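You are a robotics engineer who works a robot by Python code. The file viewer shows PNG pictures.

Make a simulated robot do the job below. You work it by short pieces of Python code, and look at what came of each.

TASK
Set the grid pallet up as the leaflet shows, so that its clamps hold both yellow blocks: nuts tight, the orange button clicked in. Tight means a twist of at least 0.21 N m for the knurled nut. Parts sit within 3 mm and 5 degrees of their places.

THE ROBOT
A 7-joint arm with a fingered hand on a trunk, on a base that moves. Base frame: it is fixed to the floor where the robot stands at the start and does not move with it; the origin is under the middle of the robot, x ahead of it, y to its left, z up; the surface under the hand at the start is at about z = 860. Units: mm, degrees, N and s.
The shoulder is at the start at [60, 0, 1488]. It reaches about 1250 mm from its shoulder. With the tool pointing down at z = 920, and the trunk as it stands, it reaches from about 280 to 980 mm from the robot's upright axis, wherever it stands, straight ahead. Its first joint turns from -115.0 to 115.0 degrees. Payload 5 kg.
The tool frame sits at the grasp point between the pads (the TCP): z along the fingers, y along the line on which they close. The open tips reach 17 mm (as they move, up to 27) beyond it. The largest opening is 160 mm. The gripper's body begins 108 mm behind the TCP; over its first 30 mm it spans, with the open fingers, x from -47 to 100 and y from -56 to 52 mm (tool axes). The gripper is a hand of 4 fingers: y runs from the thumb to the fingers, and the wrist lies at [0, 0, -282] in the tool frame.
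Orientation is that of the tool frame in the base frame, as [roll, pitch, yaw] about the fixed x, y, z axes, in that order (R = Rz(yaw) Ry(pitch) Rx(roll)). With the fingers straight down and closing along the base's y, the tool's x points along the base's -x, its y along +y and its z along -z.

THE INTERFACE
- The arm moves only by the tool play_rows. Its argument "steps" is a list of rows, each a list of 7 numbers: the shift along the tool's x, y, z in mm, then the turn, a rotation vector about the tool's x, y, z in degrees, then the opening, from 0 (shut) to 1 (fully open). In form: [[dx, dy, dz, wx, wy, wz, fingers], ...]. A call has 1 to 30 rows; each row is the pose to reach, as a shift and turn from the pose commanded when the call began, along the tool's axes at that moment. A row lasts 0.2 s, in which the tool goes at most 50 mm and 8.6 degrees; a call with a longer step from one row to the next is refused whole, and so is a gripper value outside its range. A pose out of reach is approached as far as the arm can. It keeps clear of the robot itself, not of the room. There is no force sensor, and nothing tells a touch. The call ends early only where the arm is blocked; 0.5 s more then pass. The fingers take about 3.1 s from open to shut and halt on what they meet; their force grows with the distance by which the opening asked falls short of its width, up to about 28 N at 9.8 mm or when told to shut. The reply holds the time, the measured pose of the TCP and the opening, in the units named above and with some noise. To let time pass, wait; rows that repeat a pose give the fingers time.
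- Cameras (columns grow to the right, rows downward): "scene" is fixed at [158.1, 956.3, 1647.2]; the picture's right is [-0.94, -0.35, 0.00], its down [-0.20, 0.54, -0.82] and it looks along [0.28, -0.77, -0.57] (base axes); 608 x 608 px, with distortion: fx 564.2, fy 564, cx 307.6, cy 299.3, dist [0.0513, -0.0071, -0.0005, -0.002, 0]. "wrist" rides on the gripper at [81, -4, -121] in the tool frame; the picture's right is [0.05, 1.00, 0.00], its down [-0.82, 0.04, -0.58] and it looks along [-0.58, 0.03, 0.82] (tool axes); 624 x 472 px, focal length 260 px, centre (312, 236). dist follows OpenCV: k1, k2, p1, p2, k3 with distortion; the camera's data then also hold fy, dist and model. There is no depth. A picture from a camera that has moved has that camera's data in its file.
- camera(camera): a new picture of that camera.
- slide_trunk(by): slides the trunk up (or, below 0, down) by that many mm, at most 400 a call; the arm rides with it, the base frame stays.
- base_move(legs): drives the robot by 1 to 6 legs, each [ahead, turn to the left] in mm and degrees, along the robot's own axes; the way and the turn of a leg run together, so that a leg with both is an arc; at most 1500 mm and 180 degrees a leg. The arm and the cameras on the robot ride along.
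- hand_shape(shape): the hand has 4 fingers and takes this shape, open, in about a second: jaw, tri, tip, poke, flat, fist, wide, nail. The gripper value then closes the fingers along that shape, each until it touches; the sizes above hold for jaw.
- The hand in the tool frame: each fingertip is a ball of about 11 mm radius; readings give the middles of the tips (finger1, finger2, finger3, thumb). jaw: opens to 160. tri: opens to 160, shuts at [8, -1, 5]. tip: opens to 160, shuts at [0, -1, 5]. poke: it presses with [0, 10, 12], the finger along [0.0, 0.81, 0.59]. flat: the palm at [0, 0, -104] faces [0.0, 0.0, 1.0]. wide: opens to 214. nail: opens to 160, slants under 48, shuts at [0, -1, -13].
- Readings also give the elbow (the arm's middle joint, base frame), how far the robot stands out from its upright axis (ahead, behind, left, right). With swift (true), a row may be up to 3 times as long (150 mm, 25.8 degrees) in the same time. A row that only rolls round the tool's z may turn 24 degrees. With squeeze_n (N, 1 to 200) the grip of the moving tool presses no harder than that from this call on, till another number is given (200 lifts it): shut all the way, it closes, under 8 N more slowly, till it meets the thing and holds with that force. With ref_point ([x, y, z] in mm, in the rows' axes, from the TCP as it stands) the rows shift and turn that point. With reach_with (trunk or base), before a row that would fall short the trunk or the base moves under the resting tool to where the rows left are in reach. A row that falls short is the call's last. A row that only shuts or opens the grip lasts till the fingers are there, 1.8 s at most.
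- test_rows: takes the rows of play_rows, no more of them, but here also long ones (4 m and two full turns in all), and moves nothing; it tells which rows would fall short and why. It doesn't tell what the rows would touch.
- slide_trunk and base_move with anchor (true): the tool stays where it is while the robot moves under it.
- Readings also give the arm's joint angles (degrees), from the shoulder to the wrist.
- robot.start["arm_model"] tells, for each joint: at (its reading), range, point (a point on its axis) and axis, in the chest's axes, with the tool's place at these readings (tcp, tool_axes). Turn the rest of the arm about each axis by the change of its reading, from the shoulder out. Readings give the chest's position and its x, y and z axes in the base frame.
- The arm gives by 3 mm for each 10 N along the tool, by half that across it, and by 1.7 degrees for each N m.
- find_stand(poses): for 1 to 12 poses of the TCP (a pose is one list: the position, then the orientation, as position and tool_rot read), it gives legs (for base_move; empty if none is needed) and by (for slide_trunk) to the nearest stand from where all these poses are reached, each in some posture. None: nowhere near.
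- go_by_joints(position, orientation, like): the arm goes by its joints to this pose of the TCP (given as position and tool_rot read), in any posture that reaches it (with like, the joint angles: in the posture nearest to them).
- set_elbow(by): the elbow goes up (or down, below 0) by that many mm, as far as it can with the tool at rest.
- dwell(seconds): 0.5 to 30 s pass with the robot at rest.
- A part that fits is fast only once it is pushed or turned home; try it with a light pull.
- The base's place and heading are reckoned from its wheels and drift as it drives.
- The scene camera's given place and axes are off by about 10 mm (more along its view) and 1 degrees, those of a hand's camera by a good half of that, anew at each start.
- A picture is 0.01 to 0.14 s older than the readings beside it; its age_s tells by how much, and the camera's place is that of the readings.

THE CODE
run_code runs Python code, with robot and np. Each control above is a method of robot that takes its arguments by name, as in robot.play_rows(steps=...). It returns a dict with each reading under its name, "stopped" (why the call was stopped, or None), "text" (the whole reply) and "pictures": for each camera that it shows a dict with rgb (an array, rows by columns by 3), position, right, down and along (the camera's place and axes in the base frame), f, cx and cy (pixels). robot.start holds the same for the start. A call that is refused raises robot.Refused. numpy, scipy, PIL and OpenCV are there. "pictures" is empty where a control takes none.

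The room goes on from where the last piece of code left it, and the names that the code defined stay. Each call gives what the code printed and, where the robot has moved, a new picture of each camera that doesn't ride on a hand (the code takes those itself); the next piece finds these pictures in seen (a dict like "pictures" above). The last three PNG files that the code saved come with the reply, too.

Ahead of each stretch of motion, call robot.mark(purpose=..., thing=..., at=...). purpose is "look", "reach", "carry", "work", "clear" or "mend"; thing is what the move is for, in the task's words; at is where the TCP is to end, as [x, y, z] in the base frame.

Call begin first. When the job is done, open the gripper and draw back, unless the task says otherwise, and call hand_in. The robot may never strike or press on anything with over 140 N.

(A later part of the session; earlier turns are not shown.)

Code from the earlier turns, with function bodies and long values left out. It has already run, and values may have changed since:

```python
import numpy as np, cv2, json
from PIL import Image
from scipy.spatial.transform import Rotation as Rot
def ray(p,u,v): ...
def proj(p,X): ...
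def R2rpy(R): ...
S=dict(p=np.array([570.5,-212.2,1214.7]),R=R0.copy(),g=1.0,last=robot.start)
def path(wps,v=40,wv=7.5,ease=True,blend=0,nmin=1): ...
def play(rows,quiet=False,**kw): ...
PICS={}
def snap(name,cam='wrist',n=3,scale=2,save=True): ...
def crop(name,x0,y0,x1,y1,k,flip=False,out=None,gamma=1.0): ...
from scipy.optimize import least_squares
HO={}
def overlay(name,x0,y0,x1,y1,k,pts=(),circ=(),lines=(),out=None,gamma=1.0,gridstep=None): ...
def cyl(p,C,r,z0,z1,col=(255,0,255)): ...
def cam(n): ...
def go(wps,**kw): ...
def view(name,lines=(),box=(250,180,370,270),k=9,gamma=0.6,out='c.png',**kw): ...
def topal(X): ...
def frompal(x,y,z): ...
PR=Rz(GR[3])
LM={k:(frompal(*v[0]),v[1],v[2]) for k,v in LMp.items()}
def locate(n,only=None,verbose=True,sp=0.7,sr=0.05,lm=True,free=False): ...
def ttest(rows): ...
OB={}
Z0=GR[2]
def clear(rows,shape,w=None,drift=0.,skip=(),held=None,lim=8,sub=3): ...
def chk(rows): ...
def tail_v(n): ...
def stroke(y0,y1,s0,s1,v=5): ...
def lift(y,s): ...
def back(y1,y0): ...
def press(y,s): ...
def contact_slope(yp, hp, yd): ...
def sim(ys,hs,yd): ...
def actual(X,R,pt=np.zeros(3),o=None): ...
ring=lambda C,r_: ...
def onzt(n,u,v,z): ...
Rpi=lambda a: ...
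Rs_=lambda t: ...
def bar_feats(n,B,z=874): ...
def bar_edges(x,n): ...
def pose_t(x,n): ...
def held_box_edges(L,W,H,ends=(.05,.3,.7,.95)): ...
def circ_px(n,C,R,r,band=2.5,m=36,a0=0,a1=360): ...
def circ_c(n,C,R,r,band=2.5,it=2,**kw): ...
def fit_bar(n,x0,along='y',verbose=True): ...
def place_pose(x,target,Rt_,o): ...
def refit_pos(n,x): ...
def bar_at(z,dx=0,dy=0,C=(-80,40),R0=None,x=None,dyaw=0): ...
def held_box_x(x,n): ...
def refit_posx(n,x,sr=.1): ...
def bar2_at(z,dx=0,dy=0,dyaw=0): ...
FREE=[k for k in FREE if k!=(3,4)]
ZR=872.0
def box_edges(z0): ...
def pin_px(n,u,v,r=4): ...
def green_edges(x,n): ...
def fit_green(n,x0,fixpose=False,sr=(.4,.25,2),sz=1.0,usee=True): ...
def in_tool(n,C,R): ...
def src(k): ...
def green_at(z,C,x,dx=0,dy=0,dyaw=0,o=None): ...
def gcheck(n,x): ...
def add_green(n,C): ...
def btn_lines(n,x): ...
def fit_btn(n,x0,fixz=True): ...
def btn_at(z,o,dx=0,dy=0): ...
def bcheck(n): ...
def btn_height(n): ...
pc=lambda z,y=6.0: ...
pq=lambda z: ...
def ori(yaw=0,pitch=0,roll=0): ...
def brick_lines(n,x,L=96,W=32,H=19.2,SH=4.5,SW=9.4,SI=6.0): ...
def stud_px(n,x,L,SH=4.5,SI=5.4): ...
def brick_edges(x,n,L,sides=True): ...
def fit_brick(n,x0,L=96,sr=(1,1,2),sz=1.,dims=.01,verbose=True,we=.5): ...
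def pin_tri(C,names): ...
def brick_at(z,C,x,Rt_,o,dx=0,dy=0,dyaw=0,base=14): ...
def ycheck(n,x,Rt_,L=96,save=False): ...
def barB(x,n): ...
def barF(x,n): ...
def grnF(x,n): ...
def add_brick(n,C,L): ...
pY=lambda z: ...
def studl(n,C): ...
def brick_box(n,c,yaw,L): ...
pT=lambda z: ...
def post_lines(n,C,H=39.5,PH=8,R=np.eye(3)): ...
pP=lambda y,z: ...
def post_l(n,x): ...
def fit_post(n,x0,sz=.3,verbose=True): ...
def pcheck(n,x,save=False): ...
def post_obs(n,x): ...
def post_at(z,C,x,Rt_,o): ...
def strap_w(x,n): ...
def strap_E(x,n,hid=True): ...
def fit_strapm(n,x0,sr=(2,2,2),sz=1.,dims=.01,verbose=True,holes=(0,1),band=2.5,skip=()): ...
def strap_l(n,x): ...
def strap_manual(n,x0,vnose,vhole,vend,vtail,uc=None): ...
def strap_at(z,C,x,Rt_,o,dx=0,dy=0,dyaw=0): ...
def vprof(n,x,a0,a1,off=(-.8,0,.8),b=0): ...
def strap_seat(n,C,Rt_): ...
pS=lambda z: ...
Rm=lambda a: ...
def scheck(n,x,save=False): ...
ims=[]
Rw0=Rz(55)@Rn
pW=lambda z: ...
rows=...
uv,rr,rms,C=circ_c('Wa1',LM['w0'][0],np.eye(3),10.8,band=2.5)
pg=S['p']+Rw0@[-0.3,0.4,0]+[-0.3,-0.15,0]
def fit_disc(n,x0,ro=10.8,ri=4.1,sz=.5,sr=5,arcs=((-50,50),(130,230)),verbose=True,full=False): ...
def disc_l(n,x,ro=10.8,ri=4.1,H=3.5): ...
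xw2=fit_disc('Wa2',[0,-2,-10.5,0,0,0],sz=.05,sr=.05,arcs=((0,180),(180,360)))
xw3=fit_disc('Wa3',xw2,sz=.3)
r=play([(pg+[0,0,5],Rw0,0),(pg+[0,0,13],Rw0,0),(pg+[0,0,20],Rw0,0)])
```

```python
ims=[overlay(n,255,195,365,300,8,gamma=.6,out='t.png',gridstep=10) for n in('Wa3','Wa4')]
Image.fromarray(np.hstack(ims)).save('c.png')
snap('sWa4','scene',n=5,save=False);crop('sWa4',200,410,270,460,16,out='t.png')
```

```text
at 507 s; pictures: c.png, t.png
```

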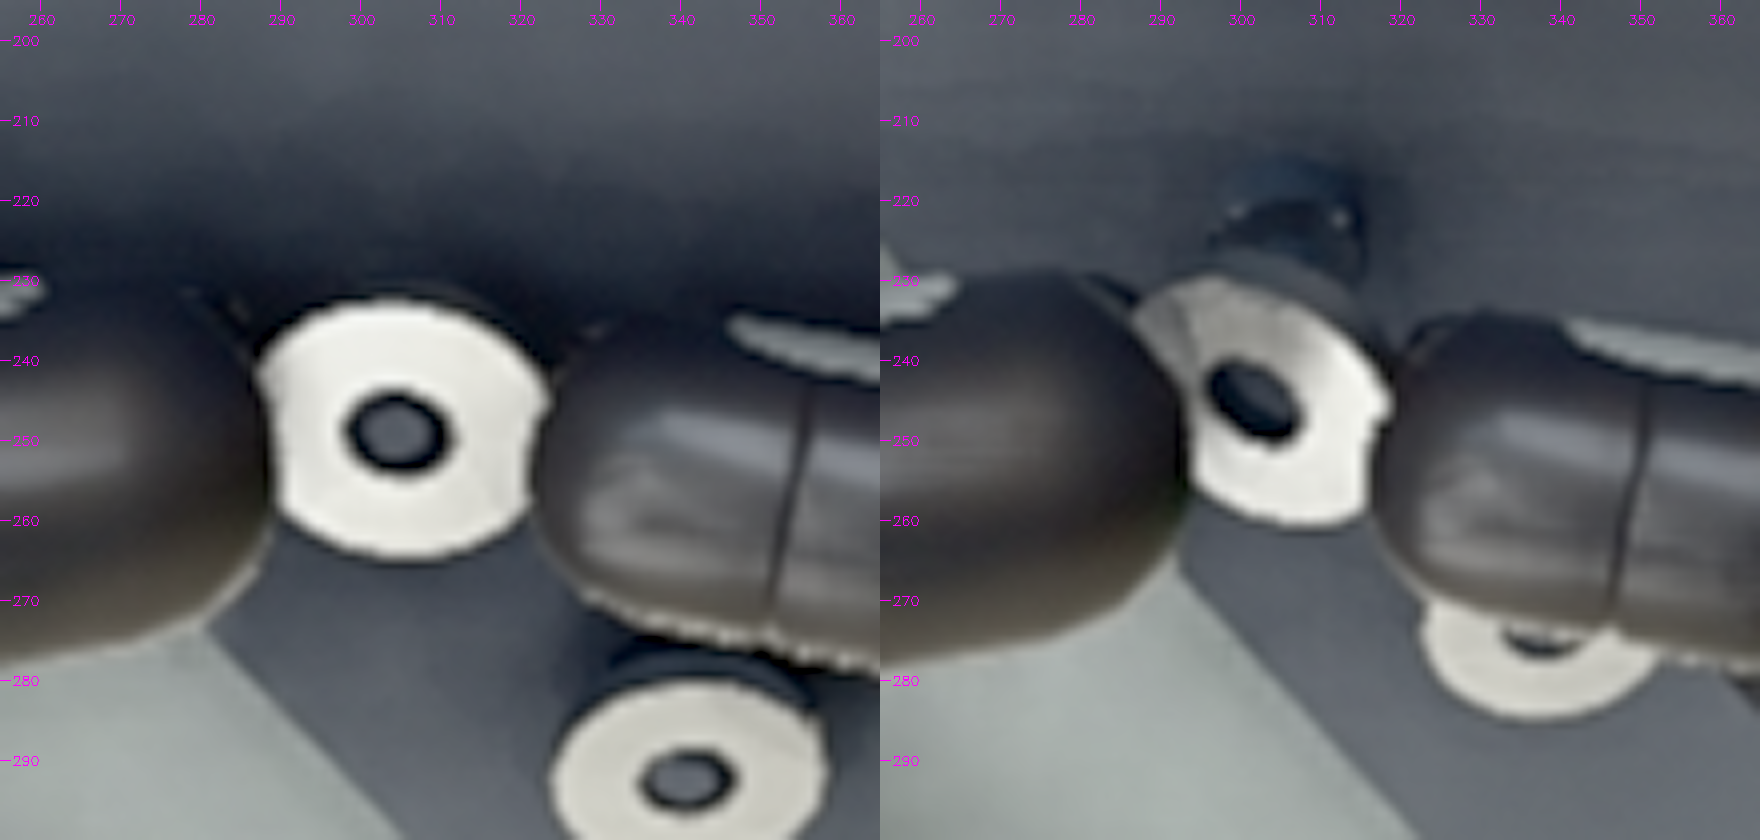

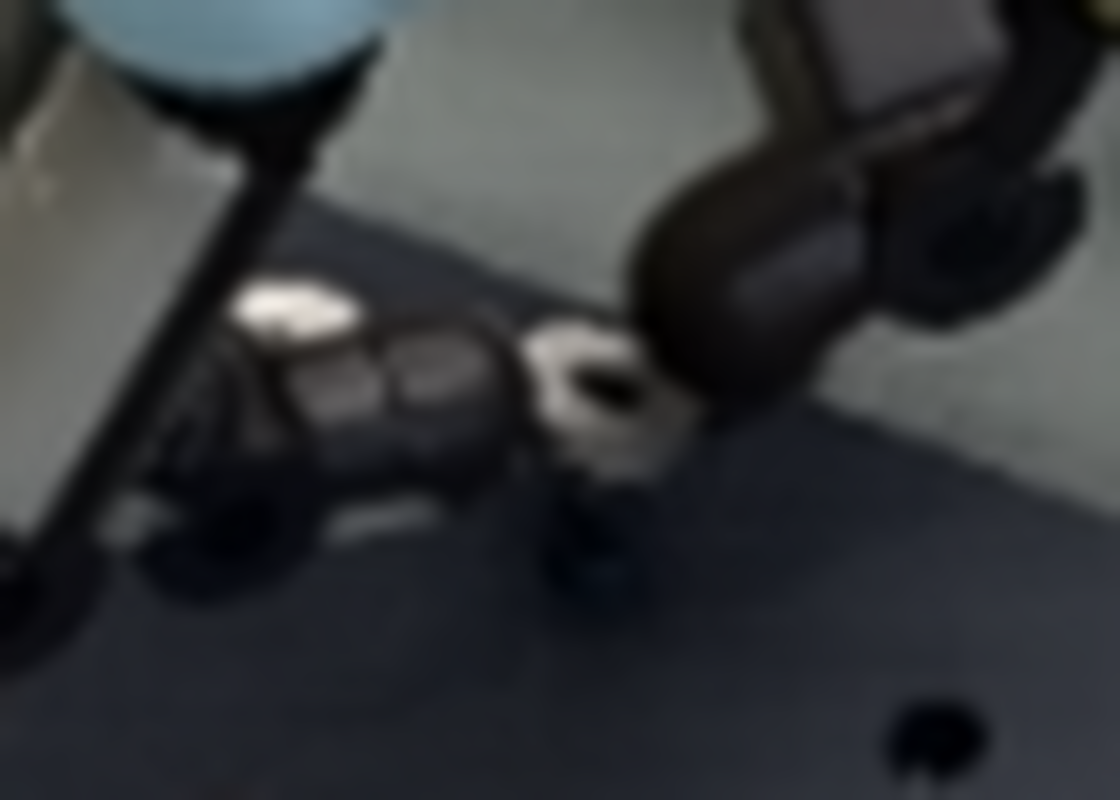

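```python
def ell_fit(n,pts_o,pts_i,x0,ro=10.8,ri=4.0,sz=3):
    p=cam(n)
    def rad(U,o_,R):
        out=[]
        for u,v in U:
            q,d=ray(p,u,v);out.append(np.linalg.norm(q+d*((o_-q)@R[:,2])/(d@R[:,2])-o_))
        return np.array(out)
    def f(x):
        o_,R=pose_t(np.r_[x,0],n);return np.r_[(rad(pts_o,o_,R)-ro)/.15,(rad(pts_i,o_,R)-ri)/.15,(x[2]-x0[2])/sz]
    o=least_squares(f,x0[:5],loss='soft_l1');print(o.x.round(2),round(o.cost,1));return np.r_[o.x,0]
c2=lambda X,Y:(255+(X-880)/8,195+Y/8)
po=[c2(*q) for q in[(1140,308),(1175,284),(1220,275),(1270,283),(1320,308),(1360,345),(1388,390),(1362,516),(1310,526),(1250,518),(1200,490)]]
pi_=[c2(*q) for q in[(1203,385),(1212,365),(1235,357),(1270,368),(1297,398),(1302,425),(1280,447),(1245,440),(1213,412)]]
xw4=ell_fit('Wa4',po,pi_,np.array([0.7,-4,-6.5,-28,0,0]))
r=robot.dwell(seconds=1.0);S['last']=r;print(r['opening'],r['fingertips'])
snap('Wa5',save=False)
ims=[overlay(n,275,215,335,275,14,gamma=.6,lines=disc_l(n,xw4),out='t.png',gridstep=10) for n in('Wa4','Wa5')]
Image.fromarray(np.hstack(ims)).save('c.png')
```

```text
[  0.77  -4.02  -7.07 -23.41   1.47] 13.0
9.9 [[30.1, 103.9, 0.7], [0.0, 13.9, -11.5], [-30.4, 95.4, 3.7], [-0.5, -20.4, -13.8]]
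at 508 s; pictures: scene, t.png, c.png
```

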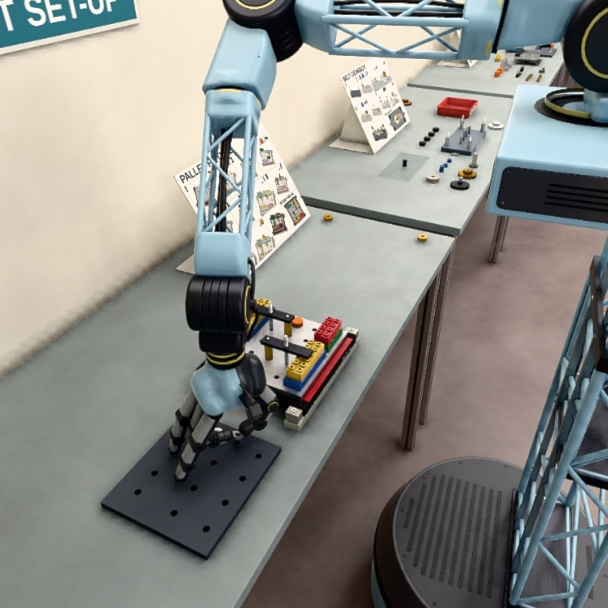

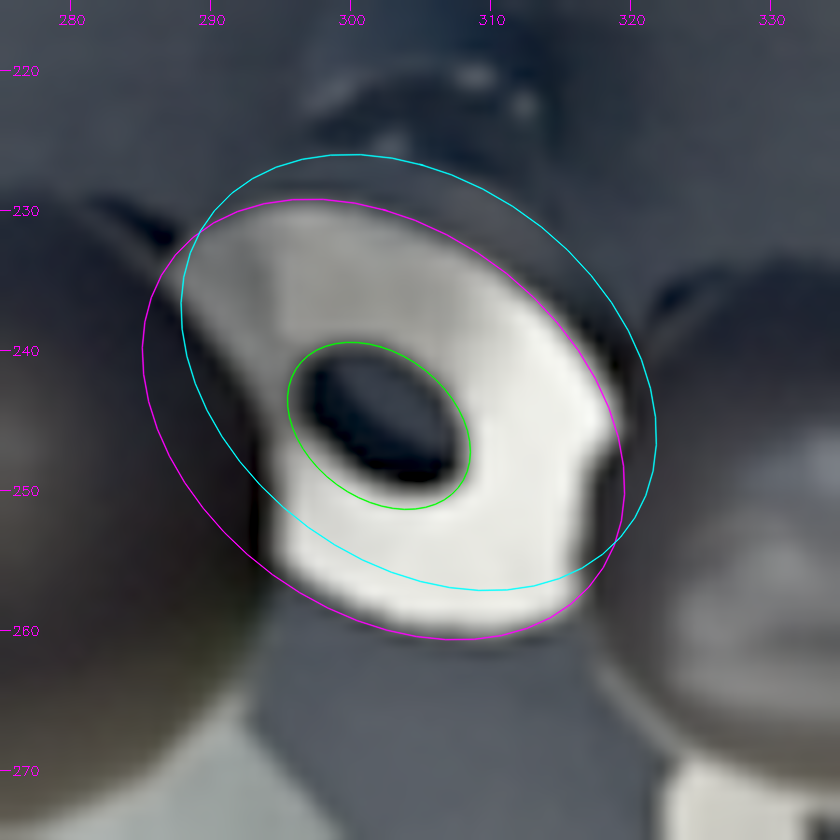

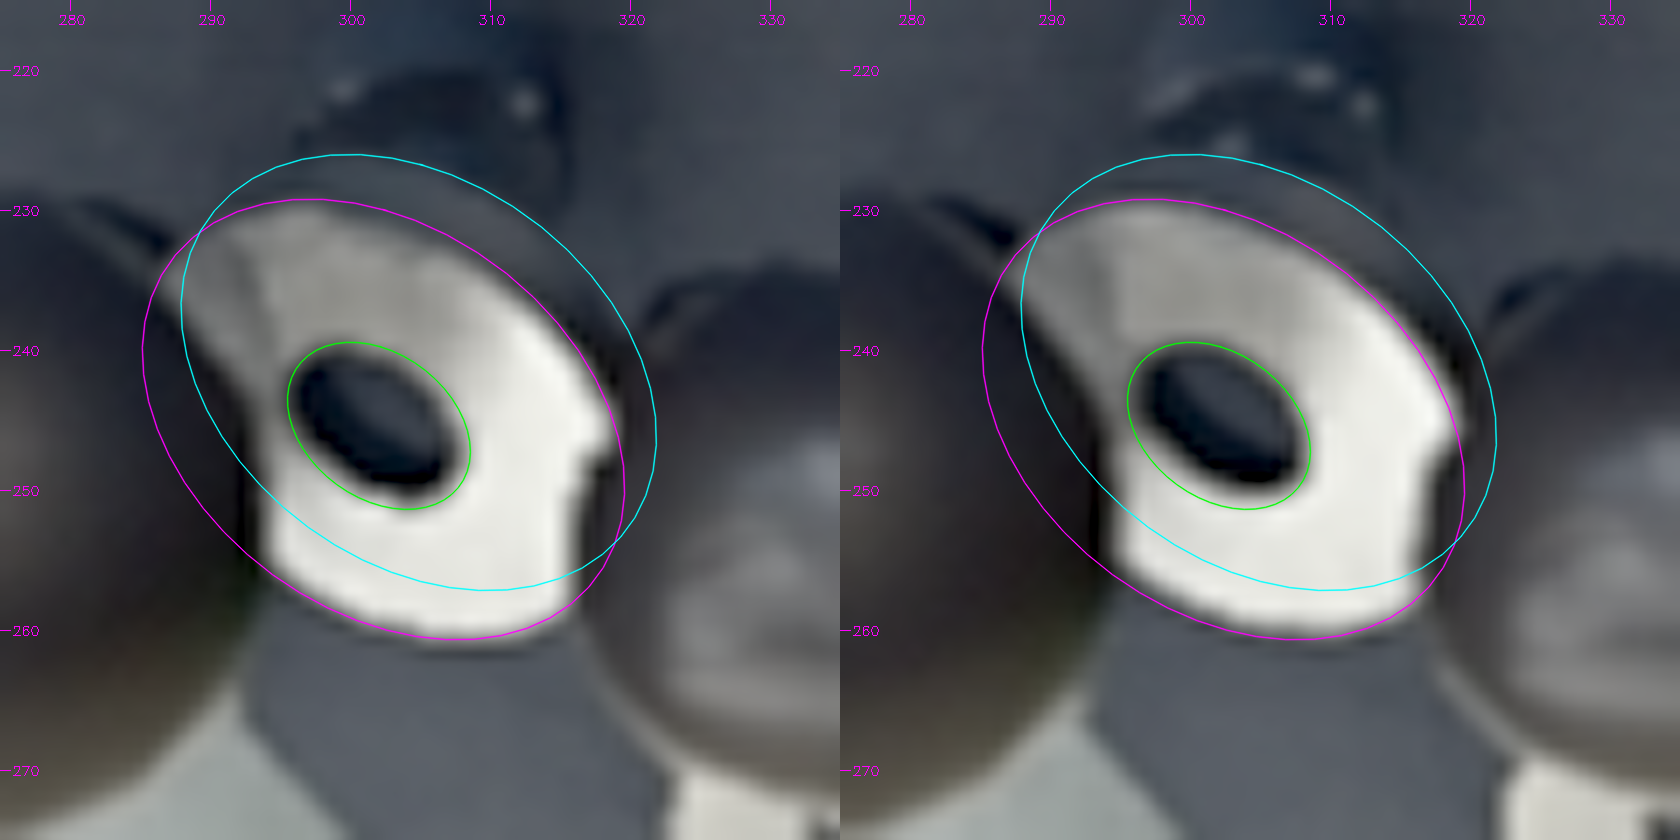

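```python
OB.pop('w0');LMw0=LM.pop('w0')
xw=xw4.copy();xw[4]=0.5
def wash_at(z,C,x,Rt_,o,dx=0,dy=0):
    "the washer's top face at z over the plate"
    return place_pose(x,frompal(C[0]+dx,C[1]+dy,z),Rt_,np.array(o))
pH,RH=wash_at(82,(-40,40),xw,Rw0,[0.1,0.1,-0.4]);tp_=topal(pH);print(tp_,R2rpy(RH))
Rmid=Rot.from_matrix(Rw0)*Rot.from_rotvec(Rot.from_matrix(Rw0.T@RH).as_rotvec()*0.35)
rows=path([(pg+[0,0,60],Rw0,0),(frompal(-40,170,70),Rmid.as_matrix(),0),(frompal(tp_[0],tp_[1]+40,96),RH,0),(frompal(tp_[0],tp_[1]+4,88),RH,0),(pH,RH,0)],v=20,wv=5,blend=1.0)
clear(rows,'nail',w=11,drift=1,lim=20);clear([(pH,RH,0),(pH-[0,0,16],RH,0)],'nail',w=11,drift=1,lim=16,sub=10);clear([(pH,RH,0),(pH-[0,0,16],RH,0)],'nail',w=26,drift=1,lim=16,sub=10);print(len(rows),ttest(rows))
```

```text
[-38.9   40.13  74.32] [-156.59    0.49  138.81]
clear: stud1-f2nail 6.1@14, stud1-thnail 12.4@14, tray-f10 16.3@0, tray-f30 16.3@0, tealB-f30 16.9@14, greenB-f3nail 18.8@14
clear: stud1-th0 -0.1@1, stud1-f20 5.2@1, plate-f30 6.4@1, strapF-f20 7.1@1, greenB-f30 15.4@1
clear: strapF-f2nail 5.8@1, plate-f30 6.4@1, stud1-th0 6.9@1, stud1-f20 12.1@1, greenB-f30 15.4@1
15 every row is in reach
at 508 s; pictures: scene
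```

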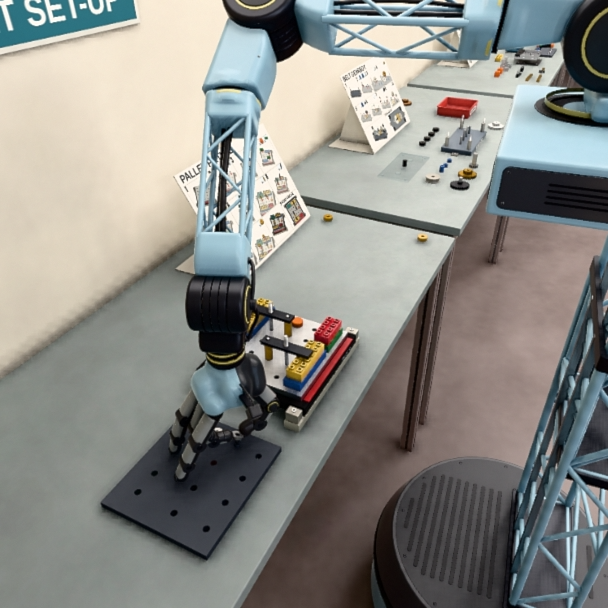

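```python
r=play(rows);print(r['fingertips'])
snap('Wa6');o=locate('Wa6');snap('sWa6','scene',n=5,save=False)
xw6=fit_disc('Wa6',xw,sz=.05,sr=3,arcs=((-70,30),(120,200)))
C,R=pose_t(xw6,'Wa6');print(topal(C),(PR.T@-R[:,2]*57.3)[:2])
ST1=frompal(-40,40,0)
ims=[overlay('Wa6',270,190,340,280,11,gamma=.6,lines=l_,out='t.png',gridstep=10) for l_ in([],disc_l('Wa6',xw6)+cyl(cam('Wa6'),ST1,4,Z0+45,Z0+68.5,col=(255,0,0)))]
Image.fromarray(np.hstack(ims)).save('c.png')
crop('sWa6',255,300,320,365,16,out='t.png')
```

```text
t 511.9 pos [482.4, 199.3, 988.8] rot [-156.6, 0.4, 138.7] open 9.1 q [9.0, 77.0, 47.0, 110.4, 107.3, -63.2, -143.0]  
   cmd [483.7  199.6  988.04] err [-1.3  -0.3   0.76] rot err [ 0.07  0.06 -0.11]
[[30.1, 103.9, 0.7], [0.3, 15.3, -11.6], [-30.4, 95.4, 3.7], [-0.5, -19.8, -13.5]]
Wa6 holes 3 [] tool [482.8  199.4  987.89] off [-0.89 -0.2  -0.15] rot off [-0.1   0.09 -0.06]
Wa6 [  1.52  -2.71  -7.07 -21.34   4.3   -0.41   0.02] 26 30 rms 0.34
[-40.87  41.01  81.72] [ 4.29 -0.36]
at 512 s; pictures: scene, Wa6.png, c.png, t.png
```

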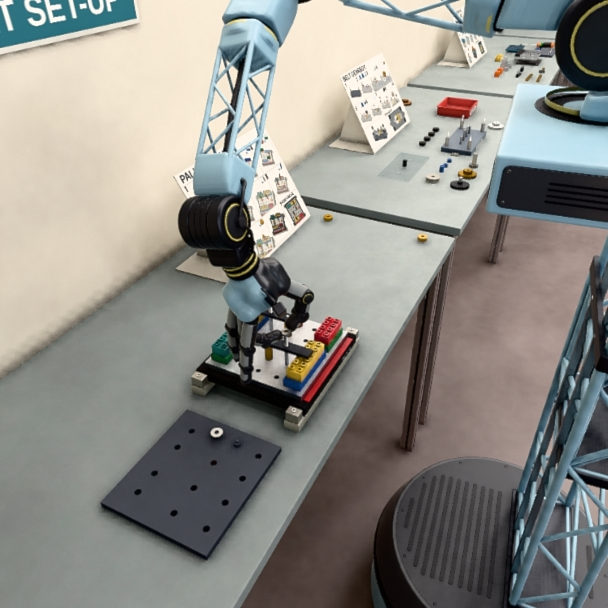

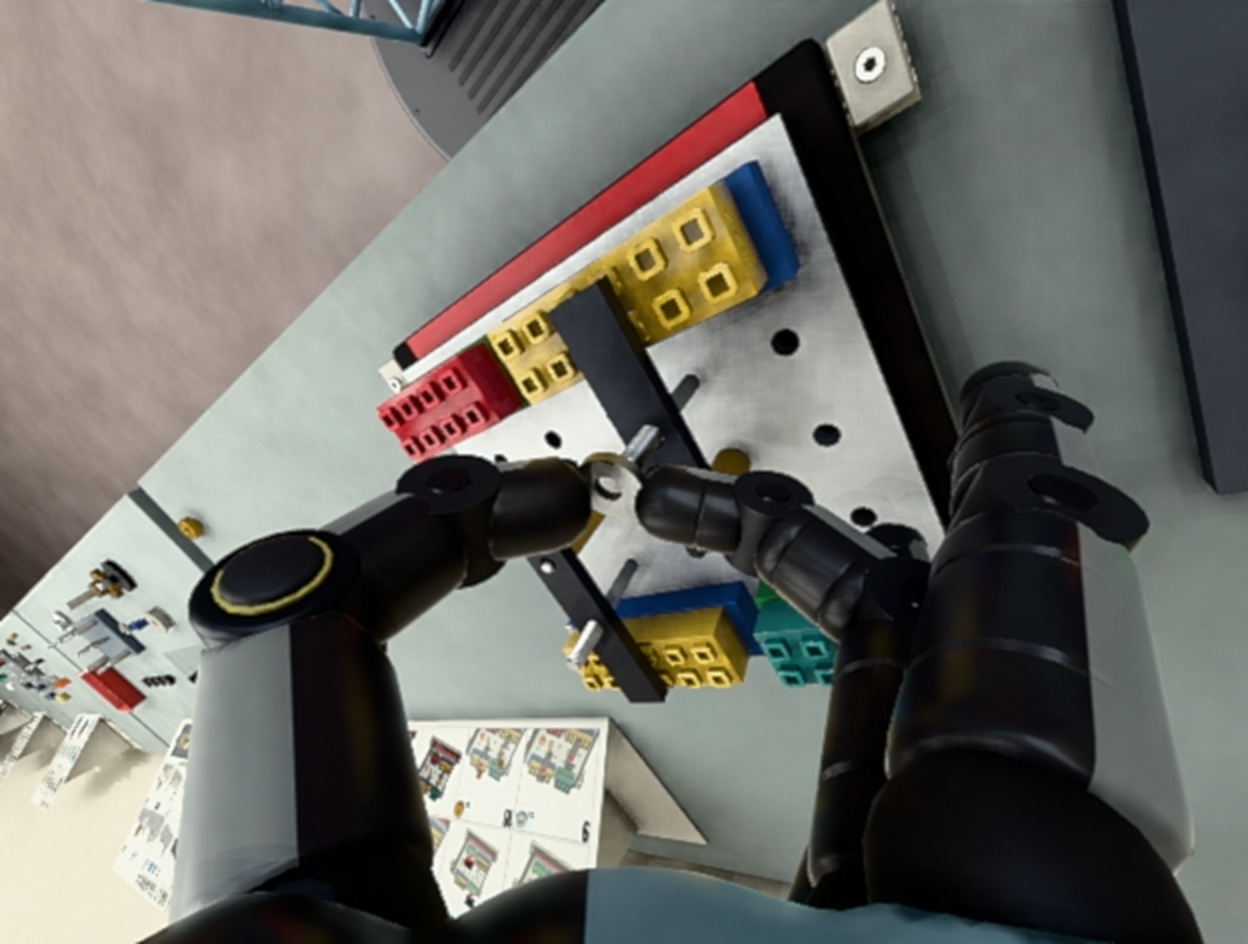

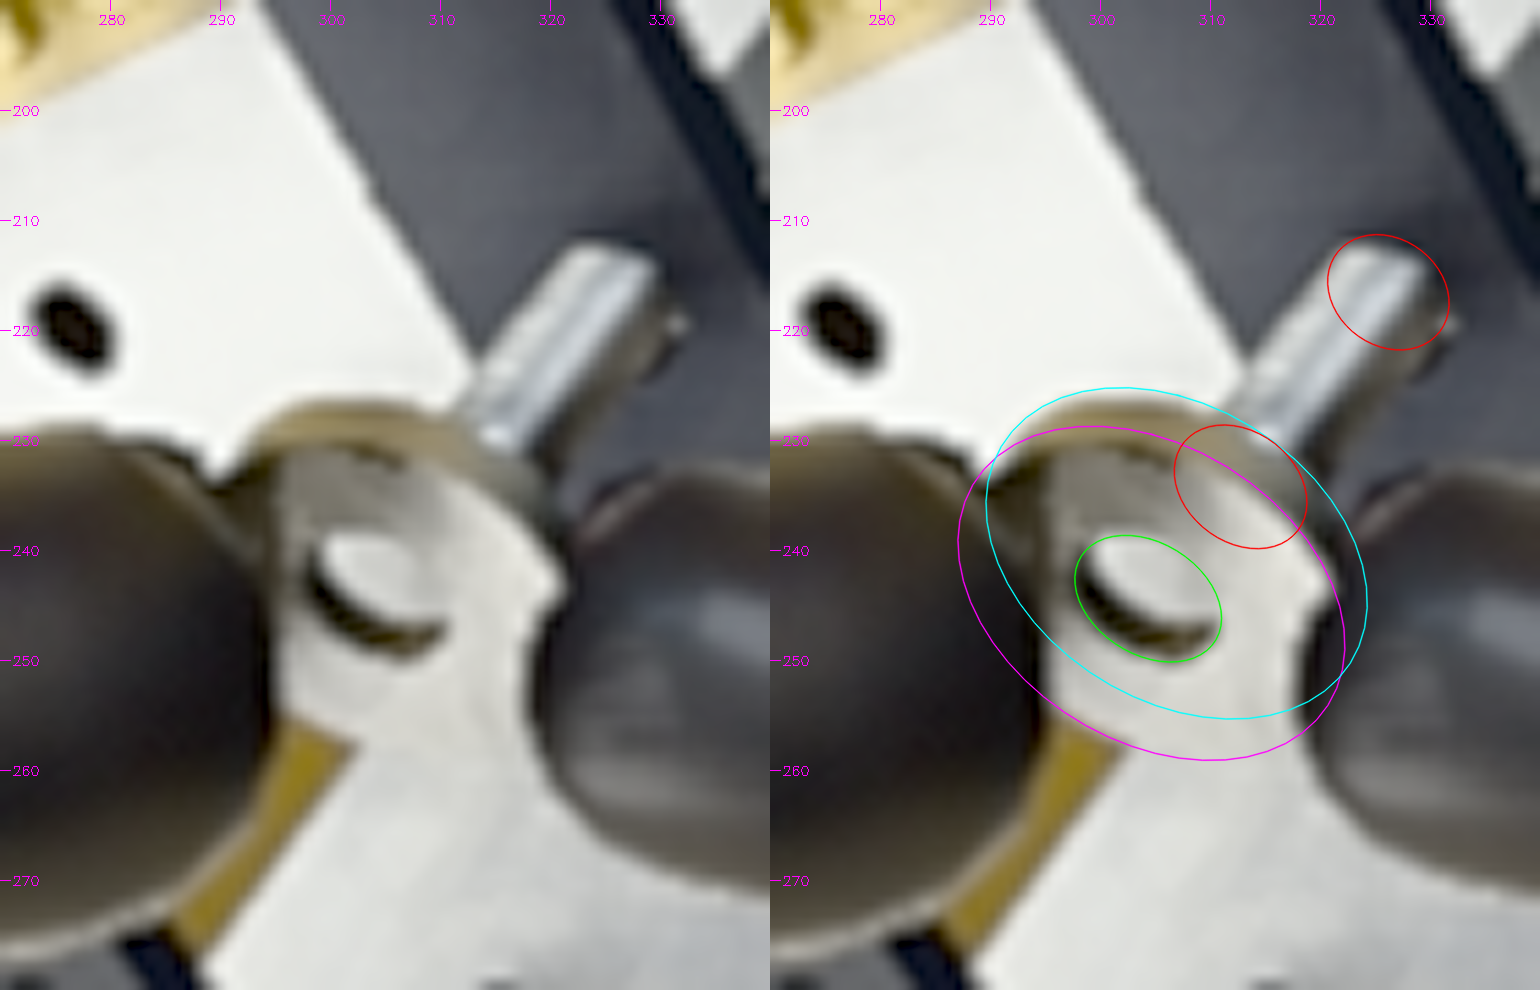

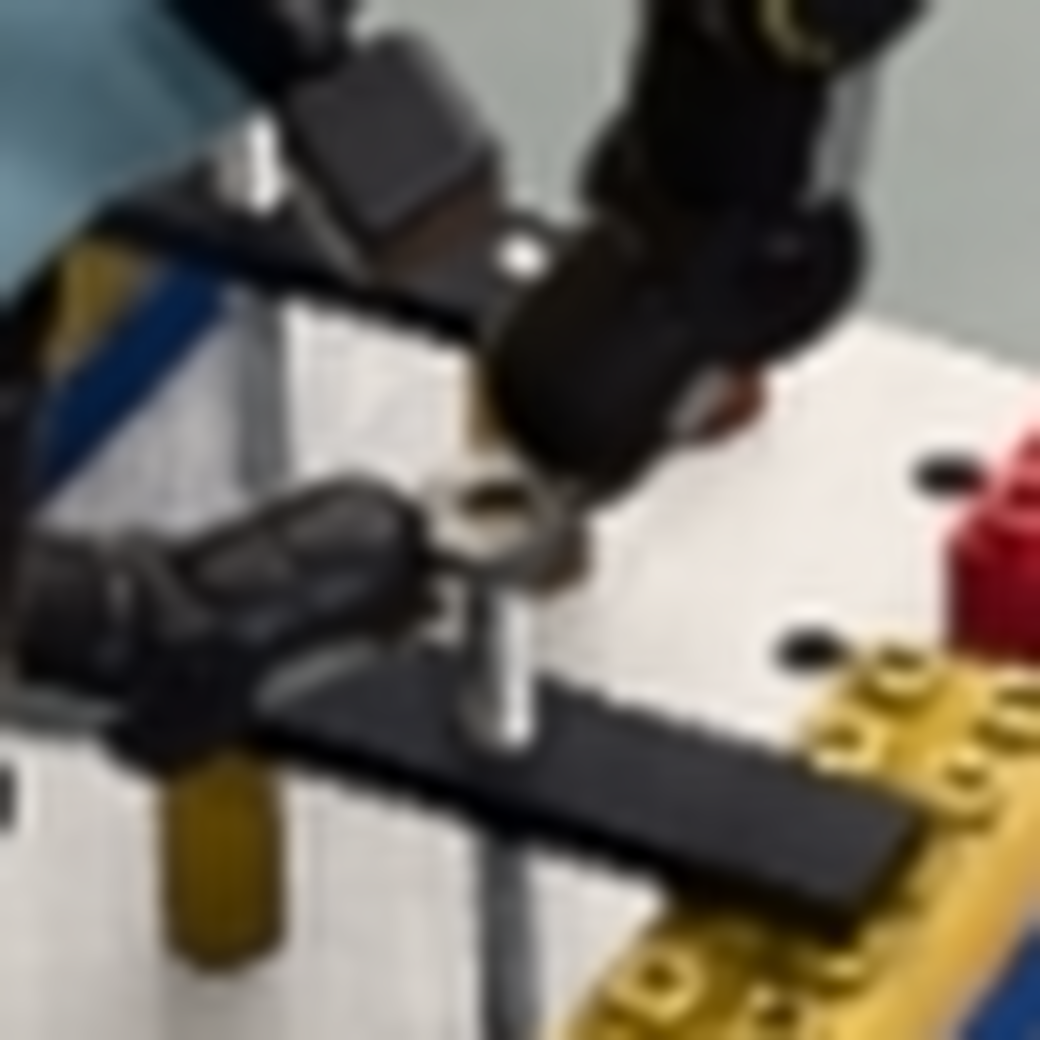

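```python
snap('Wa7'); locate('Wa7')
print(xw, xw6)
print(S['last']['text'])
```

```text
Wa7 holes 3 [] tool [482.81 199.39 987.88] off [-0.89 -0.21 -0.16] rot off [-0.1   0.09 -0.06]
[  0.77  -4.02  -7.07 -23.41   0.5    0.  ] [  1.52  -2.71  -7.07 -21.34   4.3    0.  ]
time: 511.9
position: [482.4, 199.3, 988.8]
tool_rot: [-156.6, 0.4, 138.7]
opening: 9.1
shape: nail
fingertips: [[30.1, 103.9, 0.7], [0.3, 15.3, -11.6], [-30.4, 95.4, 3.7], [-0.5, -19.8, -13.5]]
joint angles: [9.0, 77.0, 47.0, 110.4, 107.3, -63.2, -143.0]
elbow: [551.4, -45.5, 1569.5]
joints allow a turn about the tool's z of: [350.0, -30.0]
trunk travel left (down, up): [-843.0, 147.0]
robot x, y, heading: [2.1, -1.0, 0.1]
stands out: [641.0, 310.0, 350.0, 350.0]
chest position: [0.3, -0.1, 1487.1]
chest axes: [[1.0, 0.0, -0.0001], [0.0, 1.0, -0.0002], [0.0001, 0.0002, 1.0]]
at 512 s; pictures: Wa7.png
```

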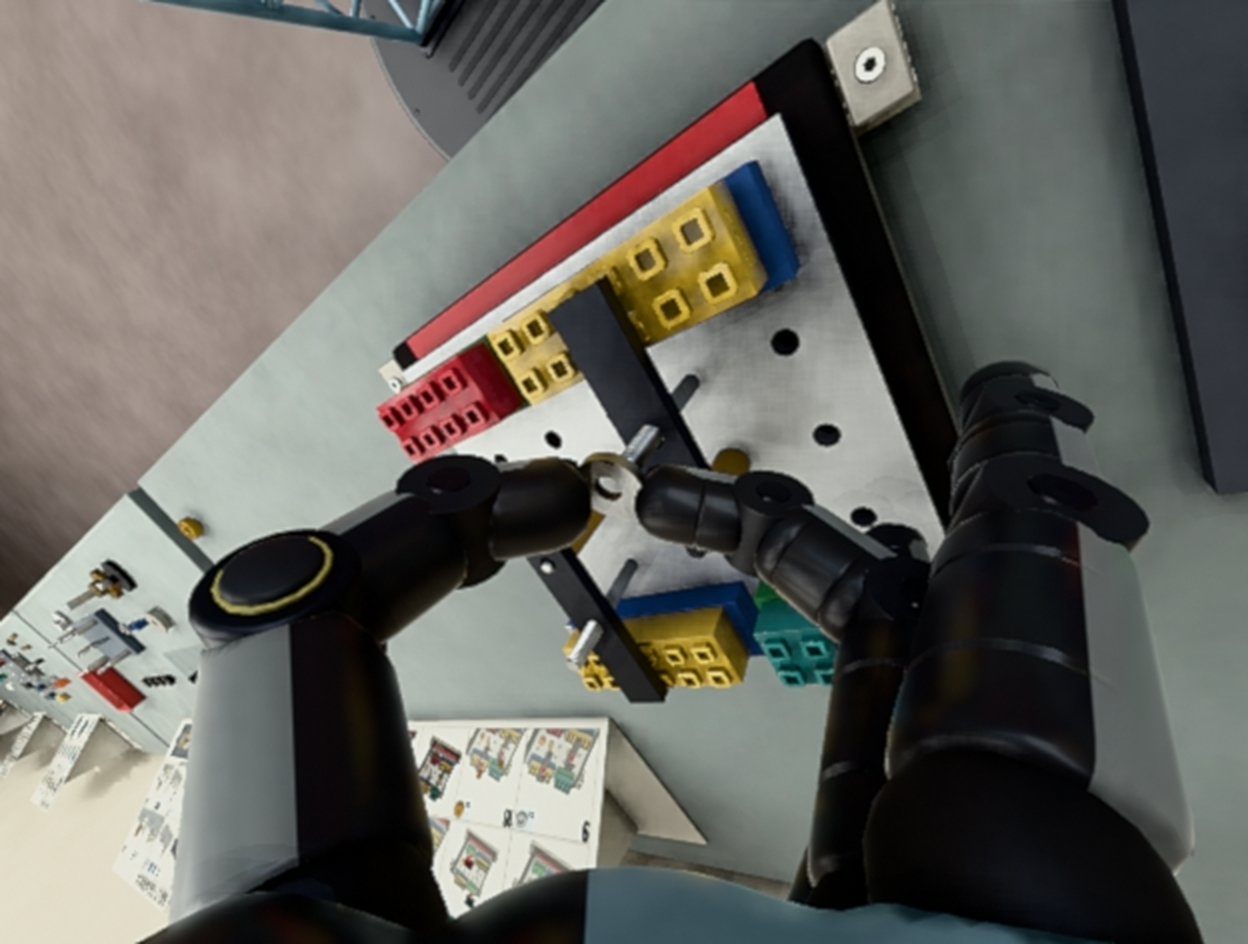

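```python
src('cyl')
def stud_l(n,C,zs=(45,60,68.5),r=4):
    t=np.linspace(0,6.3,40);L=[]
    for z in zs:
        L.append((proj(cam(n),np.array([frompal(C[0]+r*np.cos(a),C[1]+r*np.sin(a),z) for a in t])),(255,60,0)))
    return L
view('Wa7',lines=disc_l('Wa7',xw6)+stud_l('Wa7',(-40,40)),box=(280,200,350,270),k=13,out='a.png')
view('Wa7',lines=[],box=(280,200,350,270),k=13,out='b.png')
p=snap('sWa7','scene',n=4,save=False)
uv=proj(cam('sWa7'),frompal(-40,40,70))[0];print(uv)
u,v=int(uv[0]),int(uv[1])
view('sWa7',lines=[],box=(u-30,v-30,u+30,v+30),k=14,out='c.png')
```

```text
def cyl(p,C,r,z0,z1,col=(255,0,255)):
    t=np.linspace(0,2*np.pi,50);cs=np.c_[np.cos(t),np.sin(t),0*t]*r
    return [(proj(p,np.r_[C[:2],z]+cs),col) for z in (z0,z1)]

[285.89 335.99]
at 512 s; pictures: a.png, b.png, c.png
```

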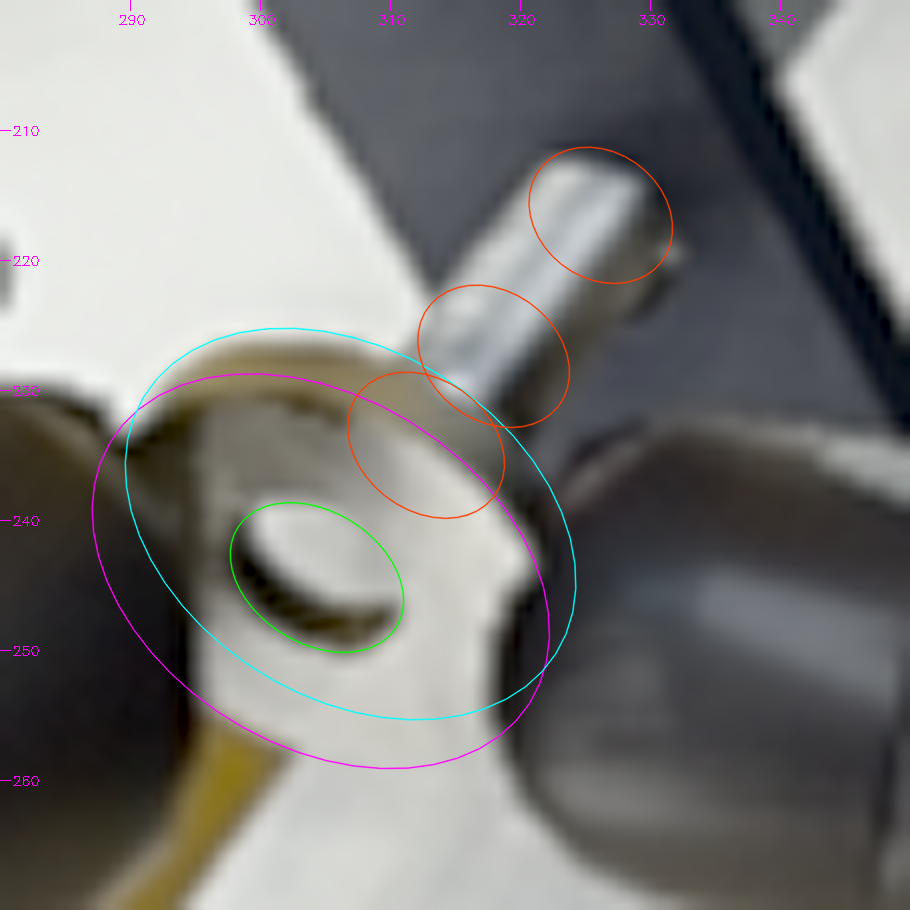

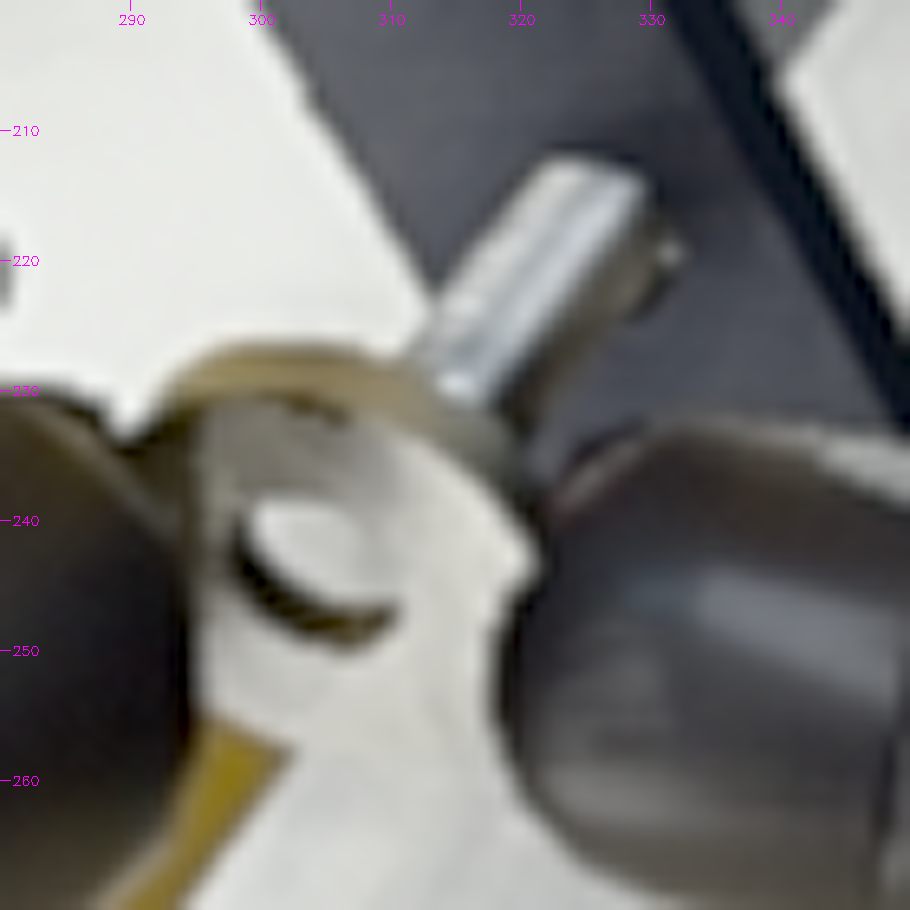

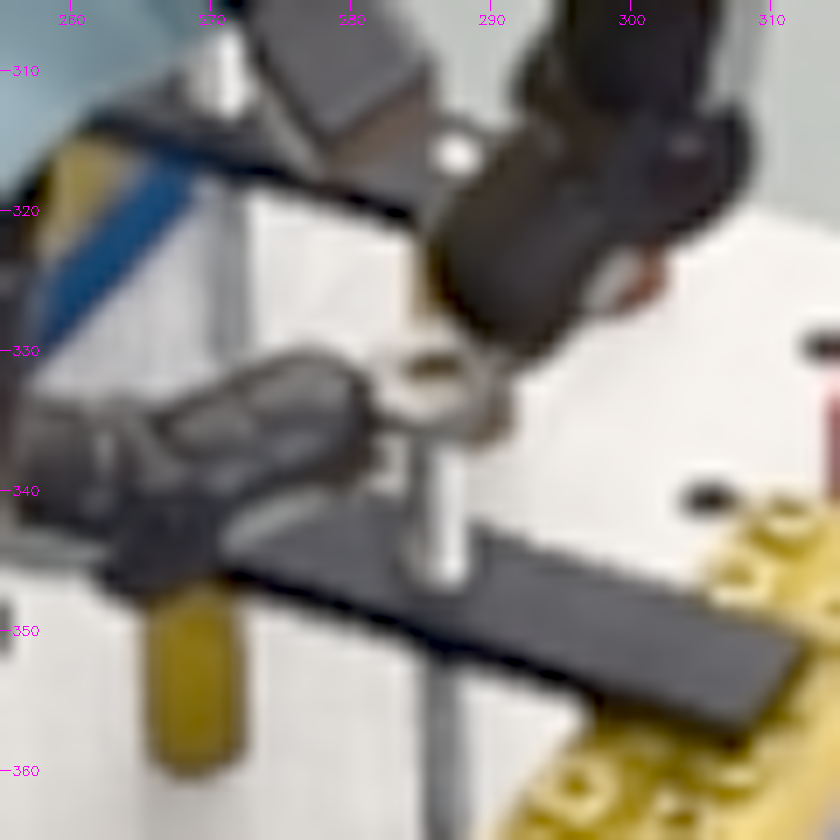

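```python
def disc_w(n,o_,R,ro=10.5,ri=4.3,H=3.5):
    t=np.linspace(0,6.3,50);return [(proj(cam(n),o_+np.c_[r_*np.cos(t),r_*np.sin(t),0*t+z]@R.T),col) for r_,z,col in((ro,0,(255,0,255)),(ri,0,(0,255,0)),(ro,H,(0,255,255)))]
o_,R_=pose_t(xw6,'Wa7');print(topal(o_),R_[:,2])
view('sWa7',lines=disc_w('sWa7',o_,R_)+stud_l('sWa7',(-40,40),zs=(0,20,45)),box=(u-20,v-15,u+20,v+45),k=20,out='c.png')
for k in PICS:
    if k.startswith('Wa') or k.startswith('sWa'): print(k,end=' ')
```

```text
[-40.86  41.01  81.72] [-0.07  0.01 -1.  ]
Wa1 Wa2 Wa3 Wa4 sWa4 Wa5 Wa6 sWa6 Wa7 sWa7
at 512 s; pictures: c.png
```

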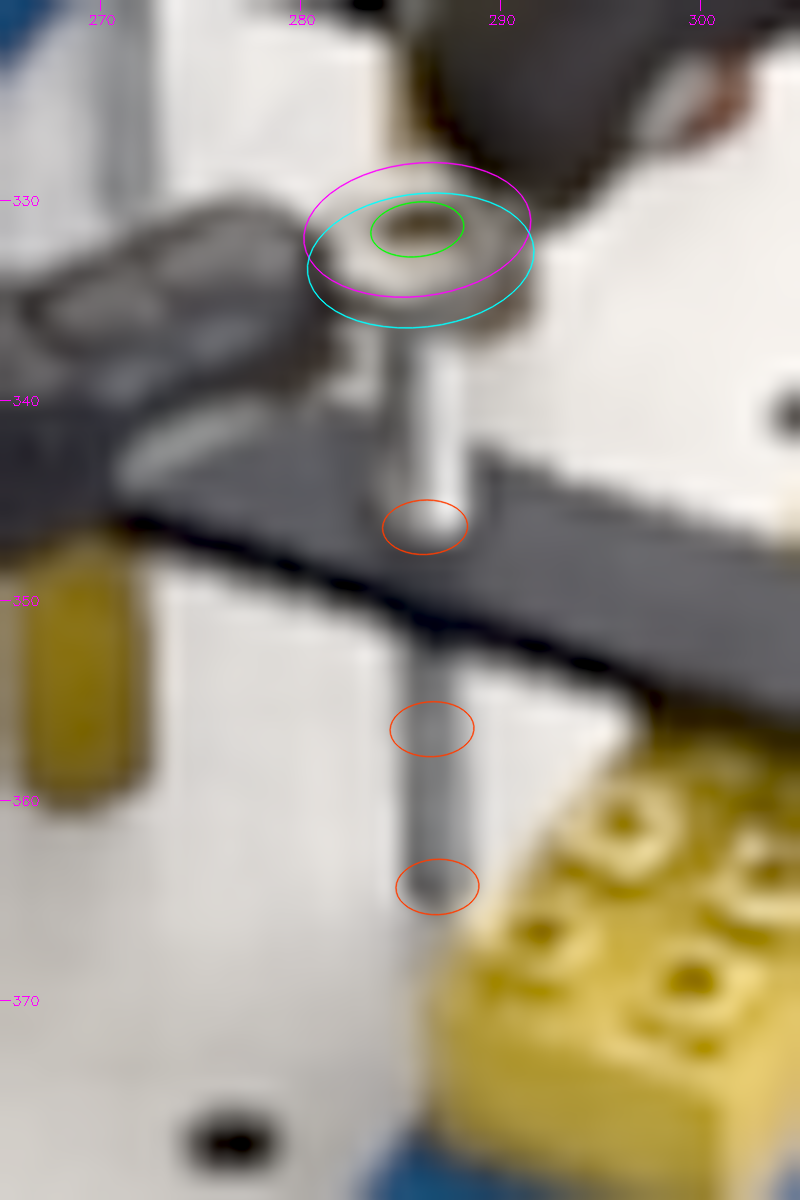

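```python
robot.mark(purpose='carry',thing='washer onto the front stud',at=list(S['p']+[0.8,-1,-15]))
o_,R_=pose_t(xw6,'Wa7')
d=frompal(-40,40,74.5)-o_
print(d)
go([(S['p']+d,S['R'],0)],v=8,squeeze_n=6)
snap('Wa8',save=False); locate('Wa8')
x8=fit_disc('Wa8',xw6,ro=10.4,ri=4.1)
o_,R_=pose_t(xw6,'Wa8');print(topal(o_)); print(topal(pose_t(x8,'Wa8')[0]))
view('Wa8',lines=disc_l('Wa8',xw6,ro=10.4)+stud_l('Wa8',(-40,40)),box=(280,200,350,270),k=13,out='a.png')
view('Wa8',lines=[],box=(280,200,350,270),k=13,out='b.png')
```

```text
[ 0.74 -1.1  -7.22]
t 512.5 pos [484.5, 198.4, 980.1] rot [-156.6, 0.4, 138.7] open 9.1 q [8.8, 77.7, 46.5, 109.7, 106.9, -62.9, -143.1]  
   cmd [484.44 198.5  980.82] err [ 0.06 -0.1  -0.72] rot err [ 0.07  0.06 -0.11]
Wa8 holes 1 [] tool [485.39 198.32 978.28] off [ 0.95 -0.18 -2.55] rot off [ 0.03  0.04 -0.06]
Wa8 [  1.6   -2.74  -7.34 -20.18   5.5    0.13  -0.06] 28 30 rms 0.3
[-38.18  40.21  72.11]
[-38.21  40.32  72.37]
at 513 s; pictures: scene, a.png, b.png
```

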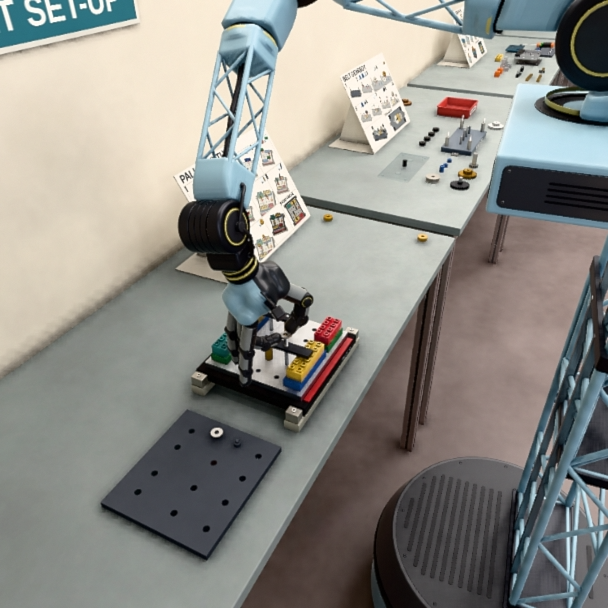

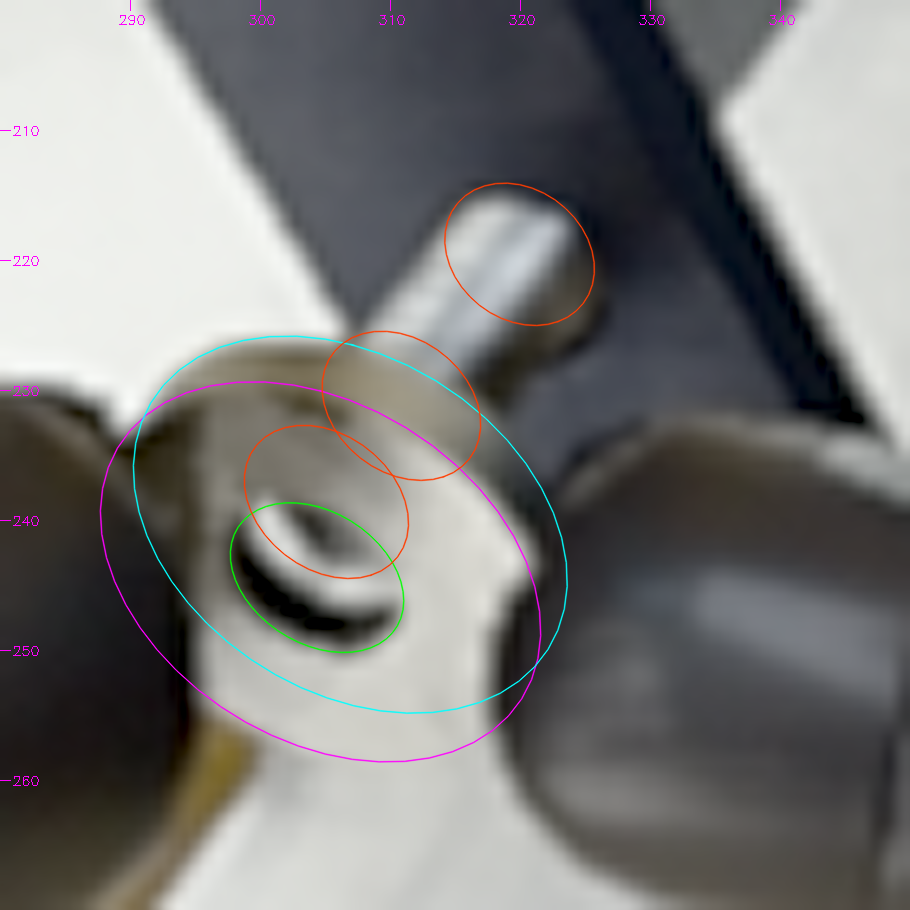

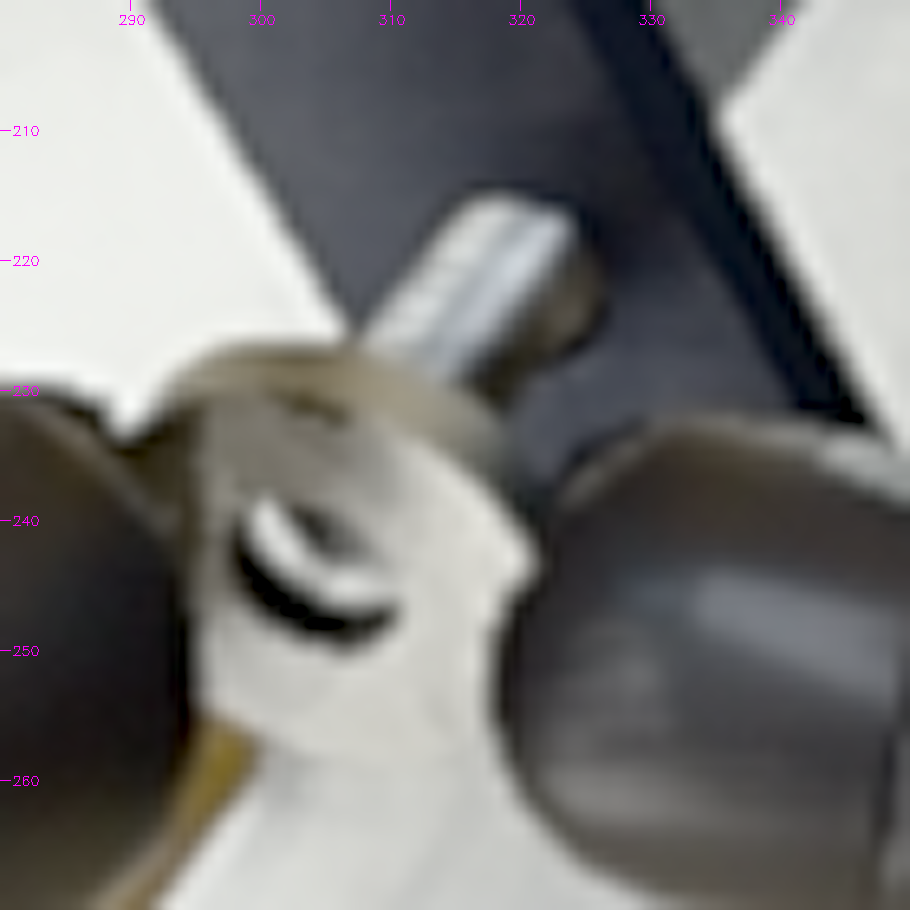

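```python
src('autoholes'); print(FREE); print(HO['Wa7'],HO['Wa8'])
Image.fromarray(PICS['Wa8']['rgb']).resize((1248,944),Image.LANCZOS).save('a.png')
```

```text
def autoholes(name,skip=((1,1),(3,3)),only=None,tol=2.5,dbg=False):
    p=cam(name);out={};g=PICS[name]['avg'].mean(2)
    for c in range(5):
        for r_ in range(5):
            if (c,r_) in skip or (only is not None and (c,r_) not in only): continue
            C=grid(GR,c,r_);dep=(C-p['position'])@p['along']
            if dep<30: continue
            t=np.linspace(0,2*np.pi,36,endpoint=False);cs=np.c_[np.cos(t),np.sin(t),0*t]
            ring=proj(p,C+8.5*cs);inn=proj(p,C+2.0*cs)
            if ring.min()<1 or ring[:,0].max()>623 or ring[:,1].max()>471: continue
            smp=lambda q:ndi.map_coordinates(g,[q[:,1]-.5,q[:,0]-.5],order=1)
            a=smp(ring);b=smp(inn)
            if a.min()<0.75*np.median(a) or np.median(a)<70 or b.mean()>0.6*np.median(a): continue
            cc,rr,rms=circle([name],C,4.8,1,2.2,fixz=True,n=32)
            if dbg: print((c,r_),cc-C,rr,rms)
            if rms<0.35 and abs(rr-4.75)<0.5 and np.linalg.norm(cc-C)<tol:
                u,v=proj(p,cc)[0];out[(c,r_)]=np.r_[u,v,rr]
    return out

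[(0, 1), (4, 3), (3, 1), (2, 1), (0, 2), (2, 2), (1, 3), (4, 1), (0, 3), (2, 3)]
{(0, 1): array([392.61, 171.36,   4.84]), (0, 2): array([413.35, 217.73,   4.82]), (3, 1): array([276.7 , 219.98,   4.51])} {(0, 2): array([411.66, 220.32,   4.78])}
at 513 s; pictures: a.png
```

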